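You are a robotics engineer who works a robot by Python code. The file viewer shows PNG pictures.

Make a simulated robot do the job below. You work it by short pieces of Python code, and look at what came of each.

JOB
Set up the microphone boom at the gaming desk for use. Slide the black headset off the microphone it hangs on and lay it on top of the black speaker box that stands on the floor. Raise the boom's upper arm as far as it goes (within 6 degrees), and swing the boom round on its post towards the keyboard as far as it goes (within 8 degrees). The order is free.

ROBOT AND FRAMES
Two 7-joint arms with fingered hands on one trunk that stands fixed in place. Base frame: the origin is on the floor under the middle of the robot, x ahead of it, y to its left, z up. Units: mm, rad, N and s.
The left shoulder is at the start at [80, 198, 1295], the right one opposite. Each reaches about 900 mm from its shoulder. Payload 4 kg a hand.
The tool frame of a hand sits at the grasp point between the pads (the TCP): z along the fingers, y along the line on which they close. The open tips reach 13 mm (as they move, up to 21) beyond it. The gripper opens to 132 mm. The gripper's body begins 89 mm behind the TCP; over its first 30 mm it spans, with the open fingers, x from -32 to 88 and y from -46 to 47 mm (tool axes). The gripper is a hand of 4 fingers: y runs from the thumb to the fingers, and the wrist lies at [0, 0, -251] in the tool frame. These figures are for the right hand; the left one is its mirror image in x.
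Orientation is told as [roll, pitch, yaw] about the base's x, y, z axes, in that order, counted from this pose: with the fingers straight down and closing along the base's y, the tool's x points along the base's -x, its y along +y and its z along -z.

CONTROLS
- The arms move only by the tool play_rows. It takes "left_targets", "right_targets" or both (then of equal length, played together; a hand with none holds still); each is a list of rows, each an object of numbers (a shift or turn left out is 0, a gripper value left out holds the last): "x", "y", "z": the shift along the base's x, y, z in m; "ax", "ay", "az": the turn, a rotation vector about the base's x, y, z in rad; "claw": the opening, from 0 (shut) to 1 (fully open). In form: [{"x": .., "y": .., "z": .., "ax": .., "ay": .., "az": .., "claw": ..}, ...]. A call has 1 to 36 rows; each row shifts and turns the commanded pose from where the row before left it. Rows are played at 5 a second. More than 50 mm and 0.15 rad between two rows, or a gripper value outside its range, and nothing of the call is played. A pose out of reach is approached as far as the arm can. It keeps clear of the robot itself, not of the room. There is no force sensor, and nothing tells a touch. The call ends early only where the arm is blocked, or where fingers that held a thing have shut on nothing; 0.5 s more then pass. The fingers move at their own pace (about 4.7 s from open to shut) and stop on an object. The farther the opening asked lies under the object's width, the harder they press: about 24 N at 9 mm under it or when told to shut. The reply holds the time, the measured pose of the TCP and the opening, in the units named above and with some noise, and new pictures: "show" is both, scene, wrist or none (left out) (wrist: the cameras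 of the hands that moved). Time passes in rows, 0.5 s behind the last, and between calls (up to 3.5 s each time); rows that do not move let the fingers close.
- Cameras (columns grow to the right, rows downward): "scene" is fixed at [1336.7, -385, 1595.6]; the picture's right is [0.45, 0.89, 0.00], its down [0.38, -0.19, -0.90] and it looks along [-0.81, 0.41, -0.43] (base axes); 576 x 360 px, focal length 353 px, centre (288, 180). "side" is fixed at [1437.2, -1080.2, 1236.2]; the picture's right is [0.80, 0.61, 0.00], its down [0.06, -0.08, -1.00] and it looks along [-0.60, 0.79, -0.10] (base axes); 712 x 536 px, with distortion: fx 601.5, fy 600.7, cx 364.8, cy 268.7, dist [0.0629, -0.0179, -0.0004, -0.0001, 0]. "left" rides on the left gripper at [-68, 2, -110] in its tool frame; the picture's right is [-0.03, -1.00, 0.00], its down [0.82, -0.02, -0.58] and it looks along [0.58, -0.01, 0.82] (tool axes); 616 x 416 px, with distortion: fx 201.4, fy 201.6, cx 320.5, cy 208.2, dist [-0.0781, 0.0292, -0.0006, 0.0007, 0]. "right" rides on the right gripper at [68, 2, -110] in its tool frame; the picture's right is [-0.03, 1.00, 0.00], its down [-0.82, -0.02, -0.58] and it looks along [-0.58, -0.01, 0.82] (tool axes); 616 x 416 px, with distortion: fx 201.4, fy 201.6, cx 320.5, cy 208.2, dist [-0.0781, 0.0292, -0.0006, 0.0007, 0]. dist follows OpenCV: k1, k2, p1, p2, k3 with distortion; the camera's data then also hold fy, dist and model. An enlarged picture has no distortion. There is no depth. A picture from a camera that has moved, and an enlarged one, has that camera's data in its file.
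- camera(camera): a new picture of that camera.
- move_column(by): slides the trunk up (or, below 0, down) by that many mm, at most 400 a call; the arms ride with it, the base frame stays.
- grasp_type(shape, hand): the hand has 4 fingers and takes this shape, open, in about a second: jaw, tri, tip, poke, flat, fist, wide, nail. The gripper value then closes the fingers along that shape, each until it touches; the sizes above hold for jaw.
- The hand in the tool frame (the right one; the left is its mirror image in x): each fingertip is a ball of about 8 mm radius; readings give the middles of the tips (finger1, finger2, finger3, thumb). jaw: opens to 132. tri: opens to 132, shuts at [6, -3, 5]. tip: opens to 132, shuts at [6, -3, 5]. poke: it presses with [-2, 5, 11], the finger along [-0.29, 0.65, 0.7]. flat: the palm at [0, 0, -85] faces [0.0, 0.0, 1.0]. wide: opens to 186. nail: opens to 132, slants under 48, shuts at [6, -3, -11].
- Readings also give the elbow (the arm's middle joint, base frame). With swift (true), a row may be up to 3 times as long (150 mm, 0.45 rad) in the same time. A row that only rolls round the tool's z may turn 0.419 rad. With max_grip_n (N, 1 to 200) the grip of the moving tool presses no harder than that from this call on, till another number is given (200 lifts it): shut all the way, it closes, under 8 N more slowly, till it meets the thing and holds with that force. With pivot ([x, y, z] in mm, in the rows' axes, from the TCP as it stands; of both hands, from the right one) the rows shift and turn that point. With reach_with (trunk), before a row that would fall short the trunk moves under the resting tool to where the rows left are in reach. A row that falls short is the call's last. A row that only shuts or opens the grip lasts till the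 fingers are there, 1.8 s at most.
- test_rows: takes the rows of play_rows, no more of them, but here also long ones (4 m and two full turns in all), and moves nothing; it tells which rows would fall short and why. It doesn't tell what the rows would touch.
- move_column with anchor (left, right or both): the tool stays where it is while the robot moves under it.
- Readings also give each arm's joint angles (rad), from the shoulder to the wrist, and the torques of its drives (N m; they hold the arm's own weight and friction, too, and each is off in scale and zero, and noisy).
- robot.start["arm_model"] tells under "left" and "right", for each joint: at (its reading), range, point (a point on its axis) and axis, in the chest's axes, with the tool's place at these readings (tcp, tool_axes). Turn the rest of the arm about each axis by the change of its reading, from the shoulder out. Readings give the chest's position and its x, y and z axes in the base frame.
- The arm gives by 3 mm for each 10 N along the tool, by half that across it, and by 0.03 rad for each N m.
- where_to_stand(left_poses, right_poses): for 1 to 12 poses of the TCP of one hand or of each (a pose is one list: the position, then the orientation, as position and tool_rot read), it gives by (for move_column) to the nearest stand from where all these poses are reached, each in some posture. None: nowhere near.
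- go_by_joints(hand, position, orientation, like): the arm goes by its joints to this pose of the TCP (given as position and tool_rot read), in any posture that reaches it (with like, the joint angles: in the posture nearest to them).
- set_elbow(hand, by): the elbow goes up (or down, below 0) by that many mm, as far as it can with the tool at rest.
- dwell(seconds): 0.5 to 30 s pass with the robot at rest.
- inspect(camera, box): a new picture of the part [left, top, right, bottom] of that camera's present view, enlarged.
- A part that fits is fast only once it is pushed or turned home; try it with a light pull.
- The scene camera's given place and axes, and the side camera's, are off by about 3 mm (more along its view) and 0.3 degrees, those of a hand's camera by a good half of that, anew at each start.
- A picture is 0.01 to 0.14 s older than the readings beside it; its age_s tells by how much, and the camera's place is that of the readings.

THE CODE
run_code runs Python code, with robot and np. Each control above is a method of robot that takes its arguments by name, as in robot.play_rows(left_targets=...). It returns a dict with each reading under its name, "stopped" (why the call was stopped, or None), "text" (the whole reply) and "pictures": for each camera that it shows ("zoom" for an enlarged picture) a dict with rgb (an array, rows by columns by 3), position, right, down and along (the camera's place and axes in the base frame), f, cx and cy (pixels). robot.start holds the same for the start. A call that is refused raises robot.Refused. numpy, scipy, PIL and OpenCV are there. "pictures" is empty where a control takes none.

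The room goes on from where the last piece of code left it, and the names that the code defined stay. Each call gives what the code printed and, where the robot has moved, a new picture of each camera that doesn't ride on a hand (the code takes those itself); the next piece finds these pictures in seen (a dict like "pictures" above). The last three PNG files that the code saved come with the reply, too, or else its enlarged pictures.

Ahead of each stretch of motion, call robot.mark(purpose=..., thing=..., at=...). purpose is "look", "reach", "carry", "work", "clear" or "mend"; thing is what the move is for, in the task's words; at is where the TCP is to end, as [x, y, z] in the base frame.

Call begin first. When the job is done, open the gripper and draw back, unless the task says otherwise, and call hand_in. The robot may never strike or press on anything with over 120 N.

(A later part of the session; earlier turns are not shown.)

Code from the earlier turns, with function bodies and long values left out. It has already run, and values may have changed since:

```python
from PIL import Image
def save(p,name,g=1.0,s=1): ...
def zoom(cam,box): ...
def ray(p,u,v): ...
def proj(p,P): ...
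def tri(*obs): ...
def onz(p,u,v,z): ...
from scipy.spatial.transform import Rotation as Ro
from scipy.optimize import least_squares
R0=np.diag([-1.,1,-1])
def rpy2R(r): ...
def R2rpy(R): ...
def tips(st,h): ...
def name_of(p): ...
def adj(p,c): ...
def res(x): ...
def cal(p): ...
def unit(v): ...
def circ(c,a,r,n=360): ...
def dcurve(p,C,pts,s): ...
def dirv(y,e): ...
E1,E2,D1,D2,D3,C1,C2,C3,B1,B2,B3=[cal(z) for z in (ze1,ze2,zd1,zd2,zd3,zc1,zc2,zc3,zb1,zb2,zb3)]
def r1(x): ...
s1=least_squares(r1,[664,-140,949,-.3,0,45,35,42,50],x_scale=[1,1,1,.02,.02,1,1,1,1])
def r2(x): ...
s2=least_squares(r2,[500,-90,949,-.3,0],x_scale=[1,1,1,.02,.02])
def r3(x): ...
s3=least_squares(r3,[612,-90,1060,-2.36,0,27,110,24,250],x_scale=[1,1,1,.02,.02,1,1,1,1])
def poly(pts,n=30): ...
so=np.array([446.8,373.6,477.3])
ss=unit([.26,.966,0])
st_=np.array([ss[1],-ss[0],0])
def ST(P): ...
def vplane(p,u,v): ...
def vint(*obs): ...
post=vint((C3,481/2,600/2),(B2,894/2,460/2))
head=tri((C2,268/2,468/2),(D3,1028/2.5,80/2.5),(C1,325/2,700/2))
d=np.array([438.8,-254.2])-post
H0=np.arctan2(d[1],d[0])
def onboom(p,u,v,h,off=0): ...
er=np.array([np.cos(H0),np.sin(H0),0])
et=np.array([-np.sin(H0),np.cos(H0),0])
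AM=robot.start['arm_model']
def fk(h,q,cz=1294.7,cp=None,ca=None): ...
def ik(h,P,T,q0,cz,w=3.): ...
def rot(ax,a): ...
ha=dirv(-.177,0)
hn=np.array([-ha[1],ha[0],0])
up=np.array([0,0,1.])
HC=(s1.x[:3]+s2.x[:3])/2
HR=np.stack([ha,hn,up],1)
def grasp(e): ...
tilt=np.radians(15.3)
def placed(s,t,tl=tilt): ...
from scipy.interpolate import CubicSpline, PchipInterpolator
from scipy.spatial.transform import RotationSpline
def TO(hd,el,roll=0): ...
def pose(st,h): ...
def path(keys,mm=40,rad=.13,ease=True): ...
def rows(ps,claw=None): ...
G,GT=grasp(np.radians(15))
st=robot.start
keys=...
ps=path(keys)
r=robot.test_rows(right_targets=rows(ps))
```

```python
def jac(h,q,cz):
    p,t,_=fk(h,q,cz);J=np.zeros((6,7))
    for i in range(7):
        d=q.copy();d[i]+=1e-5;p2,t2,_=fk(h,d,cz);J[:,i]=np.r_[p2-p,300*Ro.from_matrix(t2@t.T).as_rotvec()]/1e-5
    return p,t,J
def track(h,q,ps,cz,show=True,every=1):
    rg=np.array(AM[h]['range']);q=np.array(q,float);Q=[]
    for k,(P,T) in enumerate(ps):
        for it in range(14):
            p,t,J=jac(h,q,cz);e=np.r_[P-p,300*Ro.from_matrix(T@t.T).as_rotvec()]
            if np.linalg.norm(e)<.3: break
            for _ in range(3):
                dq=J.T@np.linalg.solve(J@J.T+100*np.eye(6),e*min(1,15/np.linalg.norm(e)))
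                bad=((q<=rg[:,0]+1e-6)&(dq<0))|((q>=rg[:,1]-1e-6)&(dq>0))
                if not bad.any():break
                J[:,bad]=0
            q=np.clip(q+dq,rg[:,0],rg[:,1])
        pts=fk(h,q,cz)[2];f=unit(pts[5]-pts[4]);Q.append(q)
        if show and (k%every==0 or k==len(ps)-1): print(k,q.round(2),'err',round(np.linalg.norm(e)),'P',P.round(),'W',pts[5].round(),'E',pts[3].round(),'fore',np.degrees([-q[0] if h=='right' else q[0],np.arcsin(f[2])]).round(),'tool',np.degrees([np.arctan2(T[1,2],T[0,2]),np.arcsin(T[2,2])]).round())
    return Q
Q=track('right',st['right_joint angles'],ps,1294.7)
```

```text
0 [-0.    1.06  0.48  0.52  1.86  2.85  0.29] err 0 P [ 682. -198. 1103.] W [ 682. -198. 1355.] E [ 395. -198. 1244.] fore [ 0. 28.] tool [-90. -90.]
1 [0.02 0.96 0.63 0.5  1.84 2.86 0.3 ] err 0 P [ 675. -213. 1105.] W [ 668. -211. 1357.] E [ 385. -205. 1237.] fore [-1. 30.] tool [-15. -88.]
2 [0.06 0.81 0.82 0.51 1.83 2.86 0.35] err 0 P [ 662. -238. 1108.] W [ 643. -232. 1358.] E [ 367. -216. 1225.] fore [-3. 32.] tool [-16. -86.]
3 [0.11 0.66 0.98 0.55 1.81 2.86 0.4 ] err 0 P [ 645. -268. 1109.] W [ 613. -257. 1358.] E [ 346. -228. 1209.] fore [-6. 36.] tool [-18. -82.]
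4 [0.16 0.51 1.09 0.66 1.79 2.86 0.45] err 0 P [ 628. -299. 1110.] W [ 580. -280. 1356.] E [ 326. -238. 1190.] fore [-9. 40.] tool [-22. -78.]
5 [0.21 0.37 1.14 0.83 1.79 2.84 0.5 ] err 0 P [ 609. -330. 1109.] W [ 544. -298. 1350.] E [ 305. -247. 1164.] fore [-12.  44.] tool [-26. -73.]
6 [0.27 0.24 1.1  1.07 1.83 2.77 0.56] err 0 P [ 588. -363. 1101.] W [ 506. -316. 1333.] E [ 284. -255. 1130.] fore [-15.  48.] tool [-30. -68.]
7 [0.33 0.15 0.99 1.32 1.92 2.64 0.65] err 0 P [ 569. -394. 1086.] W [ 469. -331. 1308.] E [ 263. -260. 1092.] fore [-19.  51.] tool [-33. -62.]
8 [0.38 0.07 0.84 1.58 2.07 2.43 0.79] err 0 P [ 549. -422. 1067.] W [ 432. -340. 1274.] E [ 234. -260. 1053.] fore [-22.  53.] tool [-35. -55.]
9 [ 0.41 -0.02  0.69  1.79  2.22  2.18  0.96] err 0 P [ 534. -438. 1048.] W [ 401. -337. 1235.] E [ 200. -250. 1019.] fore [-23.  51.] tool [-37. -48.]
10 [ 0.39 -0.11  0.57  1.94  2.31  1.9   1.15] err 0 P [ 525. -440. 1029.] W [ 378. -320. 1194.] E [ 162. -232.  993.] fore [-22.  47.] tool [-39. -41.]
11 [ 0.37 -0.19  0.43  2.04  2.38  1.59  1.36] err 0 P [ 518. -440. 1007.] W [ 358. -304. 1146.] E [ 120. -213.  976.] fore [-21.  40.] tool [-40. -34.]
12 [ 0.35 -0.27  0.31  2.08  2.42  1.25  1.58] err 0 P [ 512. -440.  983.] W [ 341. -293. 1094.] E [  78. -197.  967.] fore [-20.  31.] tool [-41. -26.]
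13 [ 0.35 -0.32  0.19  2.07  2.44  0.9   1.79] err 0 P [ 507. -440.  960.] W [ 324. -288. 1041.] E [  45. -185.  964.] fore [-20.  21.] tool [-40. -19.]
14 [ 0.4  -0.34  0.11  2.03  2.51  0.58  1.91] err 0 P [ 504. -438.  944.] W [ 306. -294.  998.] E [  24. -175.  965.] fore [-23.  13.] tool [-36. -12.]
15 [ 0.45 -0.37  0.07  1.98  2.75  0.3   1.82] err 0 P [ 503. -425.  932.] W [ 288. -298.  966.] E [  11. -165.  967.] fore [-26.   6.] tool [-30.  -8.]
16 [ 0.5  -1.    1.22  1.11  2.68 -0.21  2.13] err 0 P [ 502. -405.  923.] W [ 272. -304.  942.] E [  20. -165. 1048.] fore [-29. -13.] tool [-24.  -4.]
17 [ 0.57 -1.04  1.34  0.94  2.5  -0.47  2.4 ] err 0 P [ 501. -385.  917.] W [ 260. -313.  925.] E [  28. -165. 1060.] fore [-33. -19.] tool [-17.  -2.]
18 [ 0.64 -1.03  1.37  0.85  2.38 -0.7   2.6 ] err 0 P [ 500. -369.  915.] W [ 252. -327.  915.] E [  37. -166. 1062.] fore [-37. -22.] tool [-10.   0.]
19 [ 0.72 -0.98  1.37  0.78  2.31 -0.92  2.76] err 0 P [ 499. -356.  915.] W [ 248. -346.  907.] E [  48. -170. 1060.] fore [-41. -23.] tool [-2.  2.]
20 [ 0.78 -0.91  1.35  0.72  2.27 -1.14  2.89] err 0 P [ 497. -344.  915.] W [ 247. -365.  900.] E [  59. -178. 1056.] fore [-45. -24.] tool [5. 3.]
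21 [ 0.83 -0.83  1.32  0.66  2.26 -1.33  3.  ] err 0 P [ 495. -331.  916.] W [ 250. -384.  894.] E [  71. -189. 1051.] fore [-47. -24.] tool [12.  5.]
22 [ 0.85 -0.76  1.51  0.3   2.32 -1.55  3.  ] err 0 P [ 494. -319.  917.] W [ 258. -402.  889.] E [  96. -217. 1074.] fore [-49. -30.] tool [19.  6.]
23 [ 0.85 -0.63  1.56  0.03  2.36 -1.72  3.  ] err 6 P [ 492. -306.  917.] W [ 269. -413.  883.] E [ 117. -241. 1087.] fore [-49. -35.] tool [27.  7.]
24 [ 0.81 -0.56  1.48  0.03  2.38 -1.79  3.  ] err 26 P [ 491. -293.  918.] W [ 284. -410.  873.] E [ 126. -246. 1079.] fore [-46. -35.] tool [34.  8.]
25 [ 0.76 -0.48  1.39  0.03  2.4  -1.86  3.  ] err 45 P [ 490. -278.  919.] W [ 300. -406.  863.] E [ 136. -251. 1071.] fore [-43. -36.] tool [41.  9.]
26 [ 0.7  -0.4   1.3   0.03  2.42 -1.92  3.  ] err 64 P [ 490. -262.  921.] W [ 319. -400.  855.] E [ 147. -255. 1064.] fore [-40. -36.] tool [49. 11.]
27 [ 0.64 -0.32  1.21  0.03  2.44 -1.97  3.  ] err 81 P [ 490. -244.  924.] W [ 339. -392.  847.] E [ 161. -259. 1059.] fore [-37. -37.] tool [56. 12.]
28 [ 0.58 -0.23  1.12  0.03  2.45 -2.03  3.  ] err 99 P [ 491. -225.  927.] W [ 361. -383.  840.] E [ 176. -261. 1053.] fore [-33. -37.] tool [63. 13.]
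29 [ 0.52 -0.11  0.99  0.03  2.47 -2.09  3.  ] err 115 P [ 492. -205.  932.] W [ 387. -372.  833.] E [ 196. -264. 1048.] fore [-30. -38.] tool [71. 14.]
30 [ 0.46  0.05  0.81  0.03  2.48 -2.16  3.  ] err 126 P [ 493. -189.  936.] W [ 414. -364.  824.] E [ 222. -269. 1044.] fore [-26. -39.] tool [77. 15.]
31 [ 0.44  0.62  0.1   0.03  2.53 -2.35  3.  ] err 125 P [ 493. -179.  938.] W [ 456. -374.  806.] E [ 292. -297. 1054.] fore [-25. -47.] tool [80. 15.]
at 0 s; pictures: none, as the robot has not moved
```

```python
GL=HC-ha*65+up*6; GLT=TO(-100.14,10,180)
keys=[pose(st,'left'),([650,225,1110],TO(12,-60,180)),([625,215,1030],TO(10,-25,180)),([595,140,970],TO(-20,-5,180)),([550,40,942],TO(-68,6,180)),(GL-GLT[:,2]*80,GLT)]
ps=path(keys);print(len(ps))
Q=track('left',st['left_joint angles'],ps,1294.7)
r=robot.test_rows(left_targets=rows(ps));print(r['text'])
```

```text
48
0 [ 0.    1.24  0.62  0.15  1.99  2.7  -2.72] err 0 P [ 681.  198. 1169.] W [ 681.  198. 1421.] E [ 389.  197. 1324.] fore [ 0. 25.] tool [153. -90.]
1 [-0.    1.25  0.62  0.13  2.    2.68 -2.76] err 0 P [ 681.  199. 1169.] W [ 681.  196. 1421.] E [ 389.  196. 1326.] fore [-0. 25.] tool [101. -89.]
2 [-0.01  1.25  0.64  0.1   2.    2.64 -2.84] err 0 P [ 681.  202. 1169.] W [ 681.  194. 1420.] E [ 388.  195. 1329.] fore [-0. 24.] tool [ 93. -88.]
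3 [-0.01  1.25  0.66  0.07  2.02  2.61 -2.94] err 0 P [ 680.  205. 1169.] W [ 680.  193. 1420.] E [ 385.  195. 1331.] fore [-0. 23.] tool [ 87. -87.]
4 [-0.01  1.27  0.65  0.03  2.07  2.53 -3.  ] err 6 P [ 680.  207. 1168.] W [ 682.  192. 1418.] E [ 386.  194. 1336.] fore [-0. 22.] tool [ 81. -87.]
5 [-0.01  1.49  0.35  0.03  2.17  2.4  -3.  ] err 24 P [ 680.  209. 1168.] W [ 702.  190. 1417.] E [ 400.  193. 1360.] fore [-1. 17.] tool [ 74. -87.]
6 [ 0.    2.16 -0.45  0.03  2.34  2.16 -3.  ] err 49 P [ 679.  211. 1167.] W [ 687.  199. 1465.] E [ 381.  198. 1448.] fore [ 0. 10.] tool [ 67. -87.]
7 [-0.02  2.16 -0.45  0.03  2.36  2.11 -3.  ] err 60 P [ 679.  213. 1166.] W [ 687.  186. 1465.] E [ 381.  191. 1448.] fore [-1. 10.] tool [ 59. -87.]
8 [-0.04  2.16 -0.45  0.03  2.38  2.05 -3.  ] err 81 P [ 678.  214. 1165.] W [ 687.  174. 1465.] E [ 380.  185. 1448.] fore [-2. 10.] tool [ 50. -87.]
9 [-0.06  2.16 -0.45  0.03  2.39  2.01 -3.  ] err 108 P [ 678.  216. 1164.] W [ 686.  162. 1465.] E [ 380.  179. 1448.] fore [-3. 10.] tool [ 39. -87.]
10 [-0.08  2.16 -0.45  0.03  2.4   1.97 -3.  ] err 137 P [ 677.  217. 1163.] W [ 685.  149. 1465.] E [ 380.  173. 1448.] fore [-4. 10.] tool [ 26. -88.]
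11 [-0.1   2.16 -0.45  0.03  2.4   1.93 -3.  ] err 167 P [ 676.  218. 1162.] W [ 684.  137. 1465.] E [ 379.  167. 1448.] fore [-6. 10.] tool [ 11. -88.]
12 [-0.12  2.16 -0.45  0.03  2.41  1.89 -3.  ] err 197 P [ 675.  219. 1161.] W [ 683.  125. 1465.] E [ 378.  161. 1448.] fore [-7. 10.] tool [ -5. -88.]
13 [-0.14  2.16 -0.45  0.03  2.4   1.86 -3.  ] err 228 P [ 675.  220. 1159.] W [ 681.  112. 1465.] E [ 378.  155. 1448.] fore [-8. 10.] tool [-19. -88.]
14 [-0.16  2.16 -0.45  0.03  2.4   1.83 -3.  ] err 260 P [ 674.  221. 1157.] W [ 679.   99. 1465.] E [ 377.  148. 1448.] fore [-9. 10.] tool [-31. -88.]
15 [-0.18  2.16 -0.45  0.03  2.4   1.8  -3.  ] err 291 P [ 673.  221. 1156.] W [ 677.   86. 1465.] E [ 375.  142. 1448.] fore [-11.  10.] tool [-38. -88.]
16 [-0.21  2.16 -0.45  0.03  2.39  1.77 -3.  ] err 323 P [ 672.  222. 1154.] W [ 674.   73. 1465.] E [ 374.  135. 1448.] fore [-12.  10.] tool [-41. -88.]
17 [-0.23  2.16 -0.45  0.03  2.37  1.74 -3.  ] err 354 P [ 670.  223. 1151.] W [ 671.   59. 1465.] E [ 373.  129. 1448.] fore [-13.  10.] tool [-39. -88.]
18 [-0.25  2.16 -0.45  0.03  2.36  1.71 -3.  ] err 385 P [ 669.  223. 1149.] W [ 668.   46. 1465.] E [ 371.  122. 1448.] fore [-14.  10.] tool [-32. -87.]
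19 [-0.28  2.16 -0.45  0.03  2.34  1.68 -3.  ] err 415 P [ 667.  224. 1146.] W [ 664.   32. 1465.] E [ 369.  115. 1448.] fore [-16.  10.] tool [-21. -87.]
20 [-0.3   2.16 -0.45  0.03  2.32  1.65 -3.  ] err 445 P [ 666.  224. 1142.] W [ 660.   18. 1465.] E [ 367.  108. 1448.] fore [-17.  10.] tool [-10. -86.]
21 [-0.32  2.16 -0.45  0.03  2.29  1.62 -3.  ] err 473 P [ 663.  224. 1138.] W [ 656.    4. 1465.] E [ 365.  102. 1448.] fore [-19.  10.] tool [ -1. -84.]
22 [-0.35  2.16 -0.45  0.03  2.25  1.59 -3.  ] err 498 P [ 661.  225. 1133.] W [ 651.  -10. 1465.] E [ 363.   95. 1448.] fore [-20.  10.] tool [  5. -81.]
23 [-0.37  2.16 -0.45  0.03  2.21  1.56 -3.  ] err 517 P [ 658.  225. 1127.] W [ 646.  -24. 1465.] E [ 360.   88. 1448.] fore [-21.  10.] tool [  8. -77.]
24 [-0.39  2.16 -0.45  0.03  2.15  1.54 -3.  ] err 527 P [ 655.  225. 1120.] W [ 641.  -36. 1465.] E [ 357.   82. 1448.] fore [-23.  10.] tool [ 10. -71.]
25 [-0.41  2.16 -0.45  0.03  2.09  1.52 -3.  ] err 527 P [ 651.  225. 1113.] W [ 636.  -46. 1465.] E [ 355.   77. 1448.] fore [-24.  10.] tool [ 11. -64.]
26 [-0.42  2.16 -0.45  0.03  2.03  1.51 -3.  ] err 523 P [ 648.  225. 1105.] W [ 633.  -53. 1465.] E [ 354.   73. 1448.] fore [-24.  10.] tool [ 13. -56.]
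27 [-0.43  2.16 -0.45  0.03  1.98  1.5  -3.  ] err 521 P [ 644.  224. 1091.] W [ 631.  -57. 1465.] E [ 353.   71. 1448.] fore [-25.  10.] tool [ 13. -49.]
28 [-0.44  2.16 -0.45  0.03  1.93  1.49 -3.  ] err 522 P [ 639.  222. 1073.] W [ 630.  -59. 1465.] E [ 352.   70. 1448.] fore [-25.  10.] tool [ 14. -41.]
29 [-0.44  2.16 -0.45  0.03  1.88  1.49 -3.  ] err 528 P [ 633.  219. 1053.] W [ 630.  -61. 1465.] E [ 352.   69. 1448.] fore [-25.  10.] tool [ 13. -34.]
30 [-0.44  2.16 -0.45  0.03  1.84  1.48 -3.  ] err 539 P [ 627.  216. 1034.] W [ 629.  -62. 1465.] E [ 352.   69. 1448.] fore [-25.  10.] tool [ 11. -27.]
31 [-0.44  2.16 -0.45  0.03  1.81  1.46 -3.  ] err 554 P [ 621.  209. 1019.] W [ 629.  -63. 1465.] E [ 352.   68. 1448.] fore [-25.  10.] tool [  7. -20.]
32 [-0.45  2.16 -0.45  0.03  1.79  1.44 -3.  ] err 572 P [ 614.  195. 1004.] W [ 627.  -66. 1465.] E [ 351.   67. 1448.] fore [-26.  10.] tool [  1. -15.]
33 [-0.46  2.16 -0.45  0.03  1.77  1.41 -3.  ] err 592 P [608. 178. 991.] W [ 625.  -72. 1465.] E [ 350.   64. 1448.] fore [-26.  10.] tool [ -5. -11.]
34 [-0.47  2.16 -0.45  0.03  1.76  1.37 -3.  ] err 612 P [602. 160. 980.] W [ 621.  -79. 1465.] E [ 348.   61. 1448.] fore [-27.  10.] tool [-11.  -8.]
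35 [-0.49  2.16 -0.45  0.03  1.76  1.32 -3.  ] err 630 P [596. 143. 972.] W [ 617.  -87. 1465.] E [ 346.   57. 1448.] fore [-28.  10.] tool [-18.  -6.]
36 [-0.5   2.16 -0.45  0.03  1.76  1.27 -3.  ] err 648 P [590. 129. 965.] W [ 612.  -95. 1465.] E [ 343.   52. 1448.] fore [-29.  10.] tool [-25.  -3.]
37 [-0.52  2.16 -0.45  0.03  1.77  1.22 -3.  ] err 666 P [584. 115. 960.] W [ 608. -103. 1465.] E [ 341.   48. 1448.] fore [-30.  10.] tool [-33.  -1.]
38 [-0.53  2.16 -0.45  0.03  1.77  1.16 -3.  ] err 683 P [577. 100. 954.] W [ 603. -111. 1465.] E [ 339.   44. 1448.] fore [-30.  10.] tool [-40.   1.]
39 [-0.55  2.16 -0.45  0.03  1.79  1.1  -3.  ] err 699 P [570.  85. 950.] W [ 599. -119. 1465.] E [ 337.   41. 1448.] fore [-31.  10.] tool [-47.   2.]
40 [-0.56  2.16 -0.45  0.03  1.81  1.03 -3.  ] err 714 P [563.  70. 946.] W [ 594. -126. 1465.] E [ 334.   37. 1448.] fore [-32.  10.] tool [-54.   4.]
41 [-0.57  2.16 -0.45  0.03  1.83  0.96 -3.  ] err 728 P [556.  54. 943.] W [ 590. -133. 1465.] E [ 332.   34. 1448.] fore [-33.  10.] tool [-62.   5.]
42 [-0.59  2.16 -0.45  0.03  1.85  0.88 -3.  ] err 741 P [549.  38. 942.] W [ 585. -140. 1465.] E [ 330.   30. 1448.] fore [-34.  10.] tool [-69.   6.]
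43 [-0.6   2.16 -0.45  0.03  1.88  0.8  -3.  ] err 754 P [542.  22. 941.] W [ 581. -146. 1465.] E [ 328.   27. 1448.] fore [-34.  10.] tool [-76.   7.]
44 [-0.61  2.16 -0.45  0.03  1.92  0.71 -3.  ] err 765 P [535.   5. 941.] W [ 578. -151. 1465.] E [ 326.   25. 1448.] fore [-35.  10.] tool [-84.   8.]
45 [-0.62  2.16 -0.45  0.03  1.95  0.61 -3.  ] err 776 P [528. -13. 940.] W [ 574. -156. 1465.] E [ 325.   22. 1448.] fore [-36.  10.] tool [-91.   9.]
46 [-0.63  2.16 -0.45  0.03  1.98  0.51 -3.  ] err 783 P [522. -27. 940.] W [ 571. -160. 1465.] E [ 323.   20. 1448.] fore [-36.  10.] tool [-97.  10.]
47 [-0.64  2.16 -0.45  0.03  2.    0.42 -3.  ] err 784 P [519. -35. 940.] W [ 568. -164. 1465.] E [ 322.   18. 1448.] fore [-36.  10.] tool [-100.   10.]
Traceback (most recent call last):
  File "code14", line 6, in <module>
    r=robot.test_rows(left_targets=rows(ps));print(r['text'])
Refused: the rows must be a list of 1 to 36 entries
at 0 s; pictures: none, as the robot has not moved
```

```python
def path(keys,mm=40,rad=.13,ease=True):
    P=np.array([k[0] for k in keys],float);R=Ro.from_matrix([k[1] for k in keys]);qq=R.as_quat()
    for i in range(1,len(qq)):
        if qq[i]@qq[i-1]<0: qq[i]*=-1
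    d=np.maximum(np.linalg.norm(np.diff(P,axis=0),axis=1)/mm,(R[1:]*R[:-1].inv()).magnitude()/rad)+1e-6
    t=np.r_[0,np.cumsum(d)];sp=PchipInterpolator(t,P);sq=PchipInterpolator(t,qq);sr=lambda u:Ro.from_quat(sq(u))
    tt=np.linspace(0,t[-1],1500);p=sp(tt);r=sr(tt)
    L=np.r_[0,np.cumsum(np.maximum(np.linalg.norm(np.diff(p,axis=0),axis=1)/mm,(r[1:]*r[:-1].inv()).magnitude()/rad))]
    n=max(1,int(np.ceil(L[-1]+(1.5 if ease and L[-1]>3 else 0))));w=np.ones(n)
    if ease and n>=5: w[[0,-1]]=.45;w[[1,-2]]=.8
    u=np.interp(np.r_[0,np.cumsum(w)]/w.sum()*L[-1],L,tt)
    return list(zip(sp(u),sr(u).as_matrix()))
GLT=TO(-100.14,10)
for k2,k3 in [((10,-25),(-20,-5)),((14,-20),(-15,0)),((18,-15),(-10,5))]:
    keys=[pose(st,'left'),([650,225,1110],TO(12,-60)),([625,215,1030],TO(*k2)),([595,140,970],TO(*k3)),([550,40,942],TO(-68,6)),(GL-GLT[:,2]*80,GLT)]
    ps=path(keys);print(len(ps))
    if k2[0]==10: Q=track('left',st['left_joint angles'],ps,1294.7)
    r=robot.test_rows(left_targets=rows(ps));print(r['text'])
```

```text
28
0 [ 0.    1.24  0.62  0.15  1.99  2.7  -2.72] err 0 P [ 681.  198. 1169.] W [ 681.  198. 1421.] E [ 389.  197. 1324.] fore [ 0. 25.] tool [153. -90.]
1 [ 0.01  1.1   0.77  0.19  1.98  2.7  -2.7 ] err 0 P [ 677.  202. 1164.] W [ 666.  200. 1415.] E [ 379.  199. 1304.] fore [ 0. 28.] tool [  9. -87.]
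2 [ 0.01  0.89  0.95  0.3   1.98  2.69 -2.66] err 0 P [ 672.  209. 1155.] W [ 638.  203. 1404.] E [ 363.  200. 1269.] fore [ 1. 33.] tool [  9. -82.]
3 [ 0.02  0.66  1.08  0.51  1.99  2.65 -2.58] err 0 P [ 665.  216. 1142.] W [ 604.  205. 1386.] E [ 342.  201. 1225.] fore [ 1. 38.] tool [ 11. -76.]
4 [ 0.01  0.46  1.12  0.75  2.03  2.57 -2.48] err 0 P [ 658.  222. 1129.] W [ 569.  204. 1363.] E [ 322.  200. 1181.] fore [ 1. 43.] tool [ 12. -69.]
5 [ 0.01  0.29  1.1   1.    2.1   2.44 -2.36] err 0 P [ 651.  225. 1114.] W [ 535.  200. 1335.] E [ 299.  198. 1138.] fore [ 0. 47.] tool [ 12. -62.]
6 [-0.01  0.14  1.04  1.24  2.2   2.26 -2.24] err 0 P [ 646.  225. 1098.] W [ 502.  195. 1302.] E [ 273.  196. 1098.] fore [-0. 48.] tool [ 12. -54.]
7 [-0.02  0.02  0.95  1.44  2.29  2.06 -2.11] err 0 P [ 641.  224. 1082.] W [ 473.  189. 1266.] E [ 243.  194. 1062.] fore [-1. 48.] tool [ 12. -47.]
8 [-0.04 -0.08  0.86  1.6   2.39  1.82 -1.98] err 0 P [ 636.  222. 1066.] W [ 447.  184. 1226.] E [ 209.  192. 1032.] fore [-2. 46.] tool [ 11. -40.]
9 [-0.05 -0.18  0.75  1.73  2.47  1.56 -1.84] err 0 P [ 631.  219. 1049.] W [ 423.  179. 1183.] E [ 171.  192. 1008.] fore [-3. 42.] tool [ 11. -32.]
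10 [-0.07 -0.26  0.63  1.81  2.54  1.27 -1.7 ] err 0 P [ 625.  215. 1030.] W [ 401.  175. 1137.] E [132. 194. 990.] fore [-4. 35.] tool [ 10. -25.]
11 [-0.06 -0.32  0.53  1.86  2.66  0.99 -1.64] err 0 P [ 618.  205. 1013.] W [ 382.  179. 1095.] E [ 98. 196. 979.] fore [-3. 29.] tool [  6. -19.]
12 [-0.03 -0.22  0.22  2.02  2.86  0.81 -1.72] err 1 P [612. 190. 999.] W [ 369.  187. 1062.] E [ 79. 197. 963.] fore [-2. 26.] tool [  0. -14.]
13 [-0.09 -0.04 -0.21  2.21  2.86  0.68 -1.65] err 23 P [607. 174. 988.] W [ 360.  171. 1038.] E [ 65. 198. 956.] fore [-5. 22.] tool [ -6. -11.]
14 [-0.15 -0.07 -0.23  2.18  2.86  0.51 -1.57] err 46 P [602. 158. 979.] W [ 350.  157. 1012.] E [ 51. 201. 956.] fore [-8. 17.] tool [-12.  -8.]
15 [-0.2   0.02 -0.45  2.24  2.86  0.33 -1.48] err 71 P [596. 142. 971.] W [345. 144. 996.] E [ 46. 204. 960.] fore [-11.  13.] tool [-19.  -5.]
16 [-0.24 -0.02 -0.45  2.17  2.86  0.18 -1.4 ] err 89 P [589. 126. 964.] W [333. 135. 965.] E [ 34. 208. 961.] fore [-14.   7.] tool [-26.  -3.]
17 [-0.27 -0.03 -0.45  2.1   2.86  0.02 -1.3 ] err 110 P [582. 111. 958.] W [326. 129. 940.] E [ 30. 211. 962.] fore [-16.   3.] tool [-34.  -2.]
18 [ 0.21  0.13 -0.44  1.98  1.78 -1.08  0.42] err 8 P [576.  97. 953.] W [385. 261. 953.] E [ 84. 198. 957.] fore [12.  6.] tool [-41.   0.]
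19 [ 0.22  0.18 -0.44  1.9   1.91 -1.24  0.41] err 0 P [569.  83. 949.] W [401. 269. 942.] E [101. 202. 958.] fore [13.  4.] tool [-48.   2.]
20 [ 0.22  0.24 -0.45  1.8   2.02 -1.4   0.41] err 0 P [563.  69. 946.] W [419. 274. 932.] E [120. 206. 960.] fore [13.  1.] tool [-55.   3.]
21 [ 0.21  0.31 -0.45  1.7   2.11 -1.55  0.42] err 0 P [556.  53. 943.] W [439. 275. 923.] E [141. 210. 963.] fore [12. -1.] tool [-62.   5.]
22 [ 0.19  0.38 -0.45  1.59  2.21 -1.69  0.43] err 0 P [549.  37. 942.] W [460. 271. 914.] E [163. 213. 969.] fore [11. -3.] tool [-69.   6.]
23 [ 0.16  0.45 -0.45  1.47  2.28 -1.83  0.46] err 0 P [541.  20. 941.] W [483. 262. 908.] E [187. 214. 976.] fore [ 9. -6.] tool [-77.   8.]
24 [ 0.12  0.53 -0.45  1.34  2.36 -1.96  0.49] err 0 P [534.   3. 941.] W [507. 250. 904.] E [213. 214. 986.] fore [ 7. -9.] tool [-84.   8.]
25 [ 0.08  0.63 -0.45  1.19  2.43 -2.1   0.52] err 0 P [527. -14. 940.] W [532. 234. 900.] E [ 242.  210. 1000.] fore [  5. -12.] tool [-91.   9.]
26 [ 0.05  0.71 -0.45  1.04  2.48 -2.22  0.54] err 0 P [522. -27. 940.] W [552. 219. 898.] E [ 268.  206. 1015.] fore [  3. -16.] tool [-97.  10.]
27 [ 0.02  0.77 -0.45  0.93  2.51 -2.28  0.54] err 0 P [519. -35. 940.] W [562. 209. 897.] E [ 284.  202. 1026.] fore [  1. -18.] tool [-100.   10.]
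left hand would fall short: row 13, 14, 15, 16, 17, 18, 19, 20, 21, 22, 23, 24, 25, 26, 27 (row 13: joint 5 at its end (1 is at the shoulder); short by 18.0 mm and 0.122 rad; another posture of the arm reaches the last pose; with reach_with the robot looks for a place from which the rows are in reach)
left fingertips at the last pose, as now bent (base frame): [[590.0, -50.0, 959.0], [588.0, -56.0, 924.0], [443.0, -30.0, 924.0], [444.0, -24.0, 959.0]]
29
left hand would fall short: row 14 (row 14: joint 5 at its end (1 is at the shoulder); short by 10.0 mm and 0.07 rad; another posture of the arm reaches the last pose; with reach_with the robot looks for a place from which the rows are in reach)
left fingertips at the last pose, as now bent (base frame): [[589.0, -50.0, 959.0], [588.0, -56.0, 924.0], [442.0, -30.0, 924.0], [444.0, -24.0, 959.0]]
30
every row is in reach
left fingertips at the last pose, as now bent (base frame): [[589.0, -50.0, 959.0], [588.0, -57.0, 924.0], [443.0, -30.0, 924.0], [444.0, -24.0, 959.0]]
at 0 s; pictures: scene, side
```

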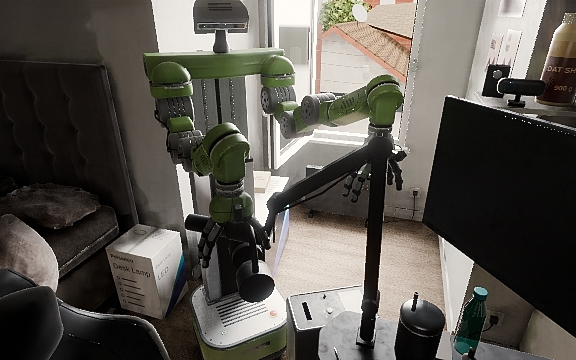

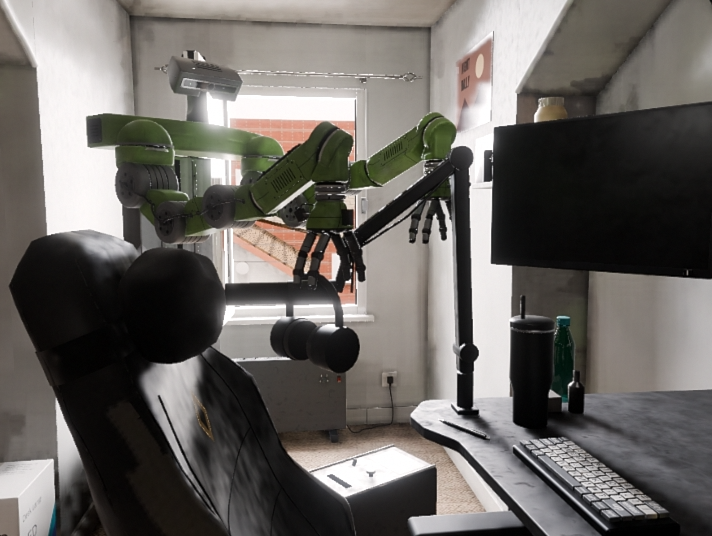

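```python
def mk(e3,z3=975):
    return path([pose(st,'left'),([655,235,1100],TO(18,-55)),([630,240,1010],TO(13,-15)),([610,190,z3],TO(-2,e3)),([583,115,950],TO(-32,e3/2+6)),([548,35,941],TO(-70,9)),(GL-GLT[:,2]*80,GLT)])
for e3 in (-9,-6,-3,0,3,6,10,15):
    ps=mk(e3);print(e3,len(ps),robot.test_rows(left_targets=rows(ps))['text'].split('\n')[0][:200])
Q=track('left',st['left_joint angles'],mk(0),1294.7)
```

```text
-9 30 left hand would fall short: row 14, 15, 16, 17, 18, 19, 20, 21, 22, 23, 24, 25, 26, 27, 28, 29 (row 14: joint 5 at its end (1 is at the shoulder); short by 13.0 mm and 0.052 rad; another posture of th
-6 30 left hand would fall short: row 14, 18 (row 14: joint 5 at its end (1 is at the shoulder); short by 8.0 mm and 0.035 rad; another posture of the arm reaches the last pose; with reach_with the robot lo
-3 30 left hand would fall short: row 15 (row 15: joint 5 at its end (1 is at the shoulder); short by 20.0 mm and 0.105 rad; another posture of the arm reaches the last pose; with reach_with the robot looks
0 30 left hand would fall short: row 15 (row 15: joint 5 at its end (1 is at the shoulder); short by 19.0 mm and 0.105 rad; another posture of the arm reaches the last pose; with reach_with the robot looks
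3 30 left hand would fall short: row 18 (row 18: the arm would meet the robot's body; short by 14.0 mm and 0.087 rad; another posture of the arm reaches the last pose; with reach_with the robot looks for a
6 31 every row is in reach
10 31 left hand would fall short: row 15 (row 15: the arm can't take that pose from this posture; short by 3.0 mm and 0.017 rad; another posture of the arm reaches the last pose; with reach_with the robot l
15 32 left hand would fall short: row 16 (row 16: the arm can't take that pose from this posture; short by 14.0 mm and 0.105 rad; another posture of the arm reaches the last pose; with reach_with the robot 
0 [ 0.    1.24  0.62  0.15  1.99  2.7  -2.72] err 0 P [ 681.  198. 1169.] W [ 681.  198. 1421.] E [ 389.  197. 1324.] fore [ 0. 25.] tool [153. -90.]
1 [ 0.    1.12  0.74  0.19  1.98  2.7  -2.69] err 0 P [ 679.  202. 1165.] W [ 668.  199. 1416.] E [ 381.  198. 1306.] fore [ 0. 28.] tool [ 14. -88.]
2 [ 0.01  0.94  0.9   0.29  1.97  2.69 -2.64] err 0 P [ 675.  209. 1157.] W [ 645.  201. 1406.] E [ 368.  199. 1274.] fore [ 0. 32.] tool [ 14. -83.]
3 [ 0.01  0.73  1.02  0.47  1.96  2.66 -2.55] err 0 P [ 671.  217. 1145.] W [ 616.  201. 1390.] E [ 351.  199. 1234.] fore [ 0. 37.] tool [ 16. -77.]
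4 [ 0.01  0.55  1.06  0.69  1.98  2.59 -2.45] err 0 P [ 666.  224. 1133.] W [ 586.  200. 1370.] E [ 334.  198. 1194.] fore [ 0. 42.] tool [ 17. -71.]
5 [-0.    0.39  1.05  0.92  2.03  2.47 -2.33] err 0 P [ 661.  231. 1119.] W [ 556.  196. 1344.] E [ 315.  197. 1153.] fore [-0. 45.] tool [ 18. -64.]
6 [-0.01  0.25  1.01  1.14  2.1   2.32 -2.2 ] err 0 P [ 656.  235. 1104.] W [ 525.  192. 1313.] E [ 292.  194. 1114.] fore [-1. 47.] tool [ 18. -57.]
7 [-0.02  0.12  0.94  1.35  2.19  2.13 -2.07] err 0 P [ 651.  236. 1088.] W [ 495.  187. 1278.] E [ 264.  192. 1077.] fore [-1. 48.] tool [ 18. -49.]
8 [-0.04  0.01  0.85  1.52  2.28  1.91 -1.94] err 0 P [ 647.  238. 1071.] W [ 469.  183. 1240.] E [ 232.  192. 1044.] fore [-2. 46.] tool [ 17. -42.]
9 [-0.04 -0.09  0.75  1.65  2.37  1.66 -1.81] err 0 P [ 643.  239. 1055.] W [ 445.  181. 1198.] E [ 197.  192. 1018.] fore [-3. 43.] tool [ 16. -35.]
10 [-0.05 -0.17  0.65  1.75  2.44  1.39 -1.68] err 0 P [ 639.  239. 1039.] W [ 424.  180. 1155.] E [161. 193. 997.] fore [-3. 38.] tool [ 15. -27.]
11 [-0.05 -0.24  0.55  1.8   2.5   1.1  -1.55] err 0 P [ 634.  240. 1022.] W [ 406.  182. 1109.] E [126. 195. 983.] fore [-3. 31.] tool [ 14. -20.]
12 [-0.03 -0.28  0.44  1.82  2.54  0.8  -1.42] err 0 P [ 628.  239. 1006.] W [ 389.  187. 1064.] E [ 96. 196. 974.] fore [-2. 24.] tool [ 12. -13.]
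13 [-0.02 -0.31  0.36  1.82  2.62  0.53 -1.34] err 0 P [622. 226. 993.] W [ 375.  190. 1025.] E [ 73. 197. 969.] fore [-1. 17.] tool [ 8. -7.]
14 [-0.01 -0.33  0.32  1.79  2.83  0.29 -1.4 ] err 0 P [615. 206. 982.] W [365. 194. 993.] E [ 58. 197. 968.] fore [-1. 11.] tool [ 3. -2.]
15 [ 0.02 -0.85  1.32  0.96  2.71 -0.21 -1.04] err 0 P [608. 184. 972.] W [357. 201. 970.] E [  61.  197. 1051.] fore [ 1. -9.] tool [-4.  1.]
16 [ 0.06 -0.89  1.45  0.76  2.52 -0.44 -0.76] err 0 P [601. 165. 965.] W [355. 214. 955.] E [  69.  196. 1066.] fore [  3. -14.] tool [-11.   2.]
17 [ 0.11 -0.86  1.47  0.66  2.41 -0.64 -0.57] err 0 P [595. 148. 958.] W [357. 226. 943.] E [  78.  197. 1069.] fore [  6. -17.] tool [-18.   3.]
18 [ 0.14 -0.8   1.46  0.59  2.35 -0.83 -0.42] err 0 P [589. 131. 953.] W [363. 238. 933.] E [  89.  198. 1067.] fore [  8. -19.] tool [-25.   5.]
19 [ 0.17 -0.73  1.42  0.53  2.32 -1.01 -0.31] err 0 P [582. 114. 950.] W [372. 248. 923.] E [ 102.  201. 1063.] fore [ 10. -20.] tool [-33.   6.]
20 [ 0.2  -0.64  1.37  0.47  2.31 -1.18 -0.22] err 0 P [576.  97. 947.] W [384. 257. 915.] E [ 118.  204. 1059.] fore [ 11. -21.] tool [-40.   7.]
21 [ 0.21 -0.54  1.32  0.42  2.3  -1.34 -0.12] err 0 P [569.  82. 945.] W [400. 265. 910.] E [ 135.  209. 1056.] fore [ 12. -22.] tool [-47.   8.]
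22 [ 0.21 -0.44  1.26  0.37  2.3  -1.49 -0.03] err 0 P [562.  68. 943.] W [418. 270. 907.] E [ 154.  213. 1054.] fore [ 12. -22.] tool [-54.   8.]
23 [ 0.21 -0.32  1.19  0.32  2.31 -1.63  0.05] err 0 P [556.  53. 942.] W [438. 272. 904.] E [ 175.  217. 1054.] fore [ 12. -22.] tool [-62.   9.]
24 [ 0.19 -0.2   1.11  0.27  2.33 -1.77  0.12] err 0 P [549.  37. 941.] W [460. 269. 902.] E [ 198.  219. 1055.] fore [ 11. -23.] tool [-69.   9.]
25 [ 0.16 -0.07  1.01  0.21  2.36 -1.9   0.18] err 0 P [542.  20. 941.] W [483. 261. 900.] E [ 222.  220. 1057.] fore [  9. -24.] tool [-76.   9.]
26 [ 0.12  0.07  0.9   0.16  2.4  -2.03  0.24] err 0 P [535.   3. 940.] W [507. 250. 899.] E [ 249.  218. 1062.] fore [  7. -25.] tool [-84.  10.]
27 [ 0.08  0.23  0.75  0.11  2.43 -2.16  0.29] err 0 P [528. -14. 940.] W [532. 234. 897.] E [ 278.  213. 1069.] fore [  5. -27.] tool [-91.  10.]
28 [ 0.05  0.38  0.6   0.08  2.46 -2.26  0.33] err 0 P [522. -27. 940.] W [551. 218. 897.] E [ 302.  207. 1076.] fore [  3. -29.] tool [-97.  10.]
29 [ 0.02  0.48  0.49  0.07  2.47 -2.31  0.35] err 0 P [519. -35. 940.] W [562. 209. 897.] E [ 317.  203. 1081.] fore [  1. -30.] tool [-100.   10.]
at 0 s; pictures: scene, side
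```

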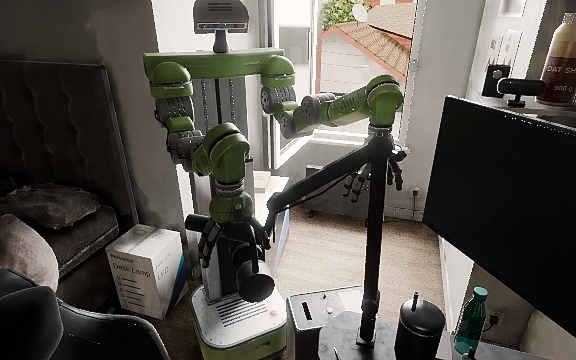

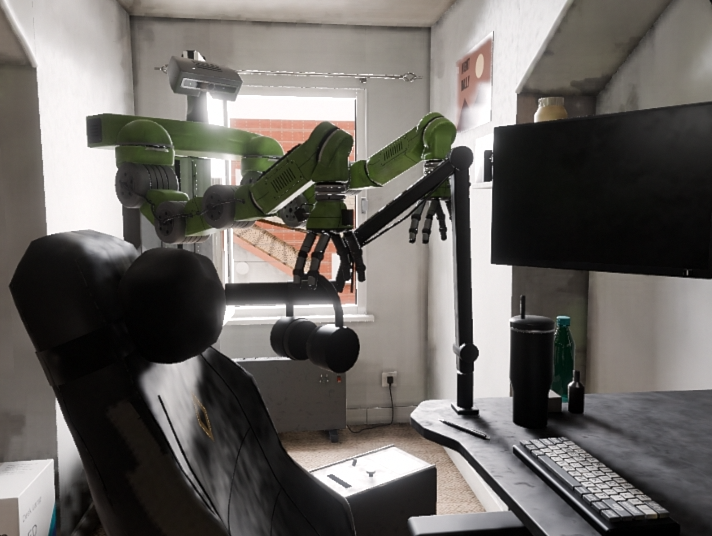

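```python
def placedE(s,t,tl=tilt,z=52):
    u=-ss*np.cos(tl)-up*np.sin(tl);return so+ss*s+st_*t+up*z,np.stack([st_,np.cross(u,st_),u],1)
C,CR=placedE(-42,-10);M=CR@HR.T;Pp=C+M@(GL-HC);PT=M@GLT;print(Pp,R2rpy(PT),PT[:,2])
md=dirv(-2.354,0)
tail=[(GL+up*20,GLT),(GL+md*230+up*20,GLT),(np.array([335,-100,690.]),rot(ha,np.radians(55))@GLT),(Pp+up*60,PT),(Pp,PT)]
def mk2(e3,h2=22,e2=-6):
    return path([pose(st,'left'),([655,240,1100],TO(22,-52)),([625,255,1010],TO(h2,e2)),([612,195,980],TO(0,e3)),([585,115,955],TO(-32,e3/2+5)),([548,35,941],TO(-70,9)),(GL-GLT[:,2]*80,GLT)],mm=45,rad=.145)
for nm,ps in [('a',mk(6))]+[((e3,h2),mk2(e3,h2,e3-10)) for h2 in (15,22) for e3 in (2,4,6,8,10,12)]:
    rr=rows(ps+tail)[:36]
    print(nm,len(ps),robot.test_rows(left_targets=rr)['text'].split('\n')[0][:200])
```

```text
[361.957 346.947 527.717] [ 0.     0.093 -1.834] [ 0.024  0.089 -0.996]
a 31 every row is in reach
(2, 15) 28 left hand would fall short: row 17 (row 17: the arm would meet the robot's body; short by 12.0 mm and 0.087 rad; another posture of the arm reaches the last pose; with reach_with the robot looks for a
(4, 15) 28 every row is in reach
(6, 15) 29 every row is in reach
(8, 15) 29 left hand would fall short: row 15, 32, 33 (row 15: the arm can't take that pose from this posture; short by 15.0 mm and 0.07 rad; another posture of the arm reaches the last pose; with reach_with the
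(10, 15) 29 left hand would fall short: row 15, 32, 33 (row 15: the arm can't take that pose from this posture; short by 17.0 mm and 0.07 rad; another posture of the arm reaches the last pose; with reach_with the
(12, 15) 29 left hand would fall short: row 32, 33 (row 32: joint 4, 5 at its end (1 is at the shoulder); short by 324.0 mm and 0.628 rad; another posture of the arm reaches the last pose; with reach_with the rob
(2, 22) 29 left hand would fall short: row 18 (row 18: the arm would meet the robot's body; short by 18.0 mm and 0.105 rad; another posture of the arm reaches the last pose; with reach_with the robot looks for a
(4, 22) 29 every row is in reach
(6, 22) 29 every row is in reach
(8, 22) 29 left hand would fall short: row 15, 32, 33 (row 15: the arm can't take that pose from this posture; short by 4.0 mm and 0.017 rad; another posture of the arm reaches the last pose; with reach_with the
(10, 22) 30 left hand would fall short: row 33, 34 (row 33: joint 4, 5 at its end (1 is at the shoulder); short by 322.0 mm and 0.628 rad; another posture of the arm reaches the last pose; with reach_with the rob
(12, 22) 30 left hand would fall short: row 33, 34 (row 33: joint 4, 5 at its end (1 is at the shoulder); short by 322.0 mm and 0.628 rad; another posture of the arm reaches the last pose; with reach_with the rob
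at 0 s; pictures: scene, side
```

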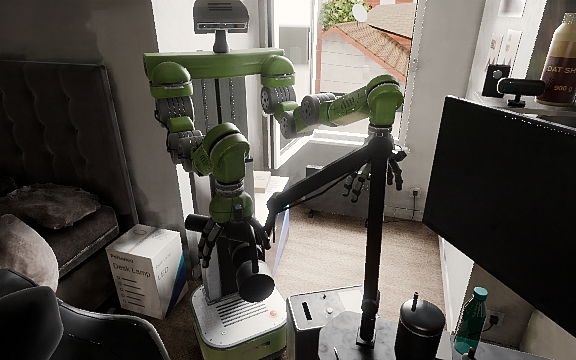

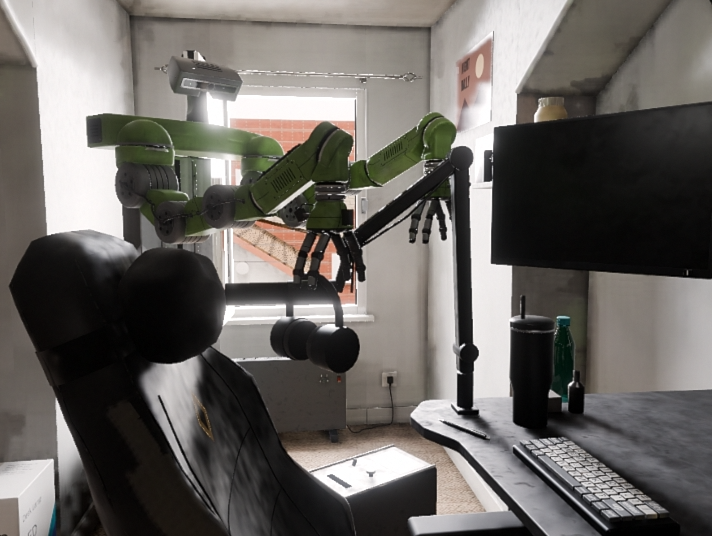

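```python
ps=mk2(5,20,-5)
t=robot.test_rows(left_targets=rows(ps+tail)[:36])['text'];print(t)
if t.startswith('every'):
    robot.mark(purpose='reach',thing='black headset',at=[float(v) for v in GL.round()])
    st=robot.play_rows(left_targets=rows(ps,.76),show='wrist');print(st['text'])
    w1=st['pictures']['left'];save(w1,'a.png',.55,2)
```

```text
every row is in reach
left fingertips at the last pose, as now bent (base frame): [[427.0, 310.0, 521.0], [436.0, 345.0, 524.0], [294.0, 383.0, 524.0], [284.0, 349.0, 521.0]]
time: 6.8
left_position: [517.5, -35.1, 941.0]
left_tool_rot: [-3.139, -1.393, 1.387]
left_gripper_width: 98.0
left_shape: jaw
left_fingertips: [[-18.1, 57.2, 5.3], [18.9, 57.8, 4.9], [17.7, -58.5, 5.3], [-18.4, -57.4, 4.4]]
left_joint angles: [0.023, 0.456, 0.147, 0.661, 2.517, -2.288, 0.553]
left_joint torques: [-0.19, 18.53, 12.39, 6.4, 1.0, 0.44, -0.02]
left_elbow: [279.7, 203.5, 1025.2]
right_position: [681.8, -198.1, 1103.6]
right_tool_rot: [-0.001, 0.001, 0.0]
right_gripper_width: 131.7
right_shape: jaw
right_fingertips: [[17.4, 73.8, 5.0], [-18.8, 73.5, 5.2], [-17.8, -73.6, 4.7], [17.4, -74.3, 5.4]]
right_joint angles: [0.0, 1.028, 0.552, 0.487, 1.836, 2.871, 0.265]
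right_joint torques: [0.57, 20.54, 11.55, 5.71, 0.12, 0.6, -0.02]
right_elbow: [392.0, -196.3, 1244.5]
left joints allow a turn about the tool's z of: [3.491, -2.618]
trunk travel left (down, up): [-705.0, 135.0]
chest position: [4.1, -0.3, 1293.4]
chest axes: [[1.0, 0.0, -0.0035], [0.0, 1.0, 0.0001], [0.0035, -0.0001, 1.0]]
at 7 s; pictures: scene, side, a.png
```

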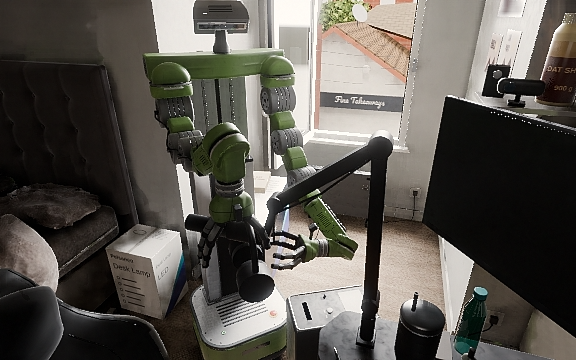

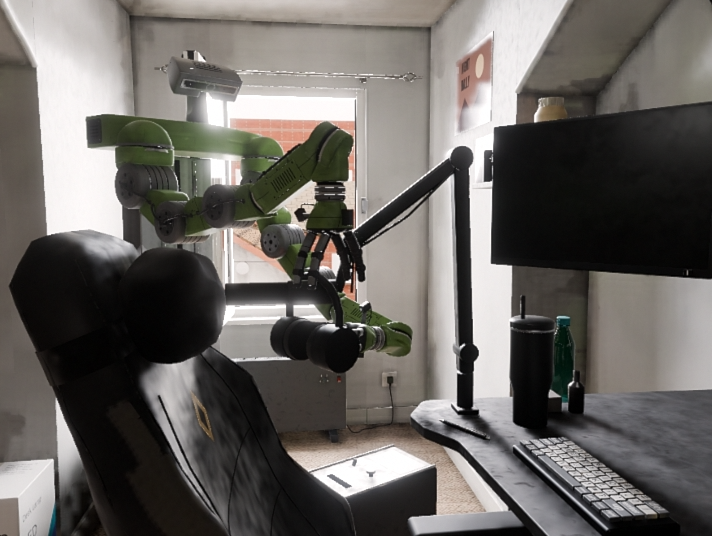

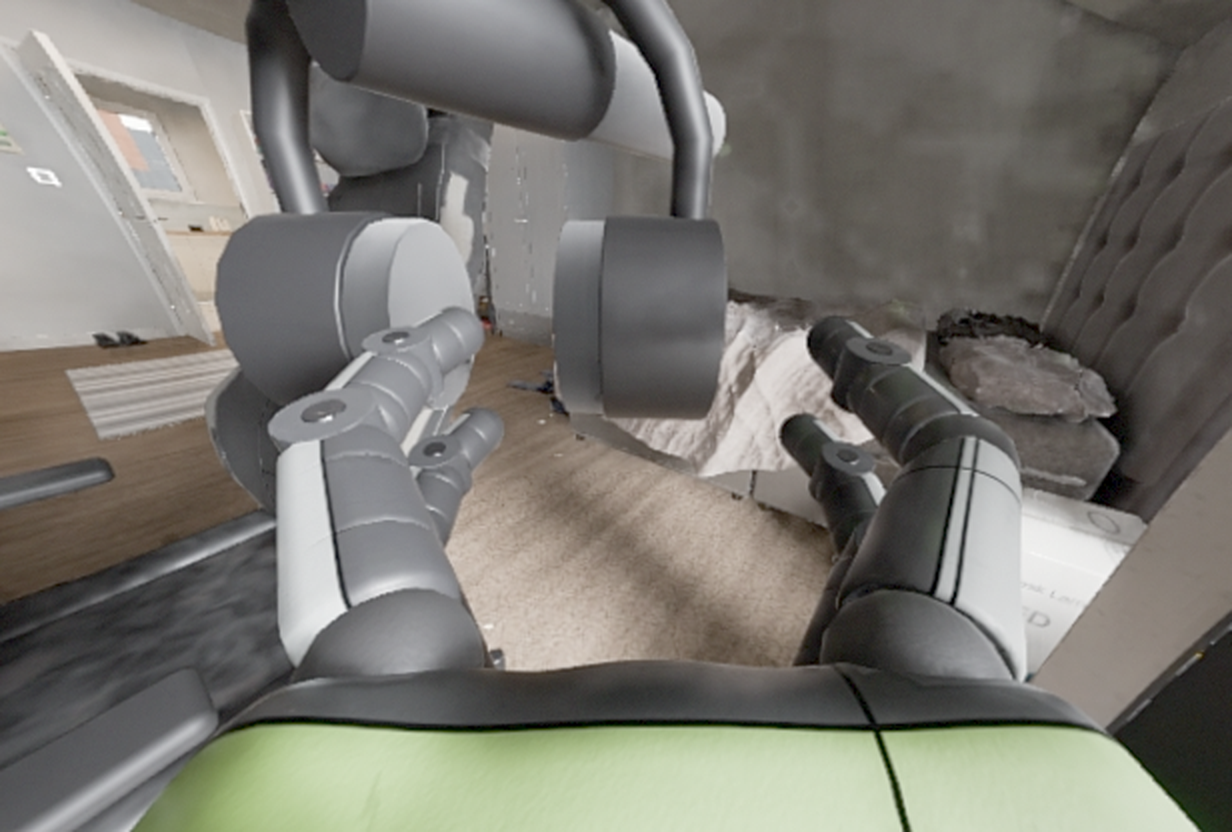

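```python
from PIL import ImageDraw
def headset(C,R):
    a,n,u=R.T;cv=[]
    for sg in(1,-1):
        for off,r in((97.6,47.5),(50.3,47.5),(32.2,45)): cv.append(circ(C+sg*a*off,a,r,60))
    t=np.linspace(0,np.pi,30)
    b=np.r_[[[85.5,46]],np.stack([85.5*np.cos(t),77+69*np.sin(t)],1),[[-85.5,46]]]
    cv.append(C+np.outer(b[:,0],a)+np.outer(b[:,1],u));return cv
def overlay(p,curves,name,s=2,g=.55):
    save(p,name,g,s);im=Image.open(name);d=ImageDraw.Draw(im)
    for c in curves:
        c=np.array(c);dd=c-p['position'];ok=(dd@p['along'])/np.linalg.norm(dd,axis=1)>.4
        q=(proj(p,c[ok]))*s if ok.sum()>1 else []
        if len(q): d.line([tuple(x) for x in q],fill=(255,0,0))
    im.save(name)
mic0=s3.x[:3];micc=[circ(mic0,md,27),circ(mic0+md*105,md,27),circ(mic0+md*234.6,md,23.4)]
overlay(w1,headset(HC,HR)+micc,'a.png')
zg=zoom('side',[330,130,500,300]);save(zg,'b.png',.5,2)
```

```text
at 7 s; pictures: a.png, b.png
```

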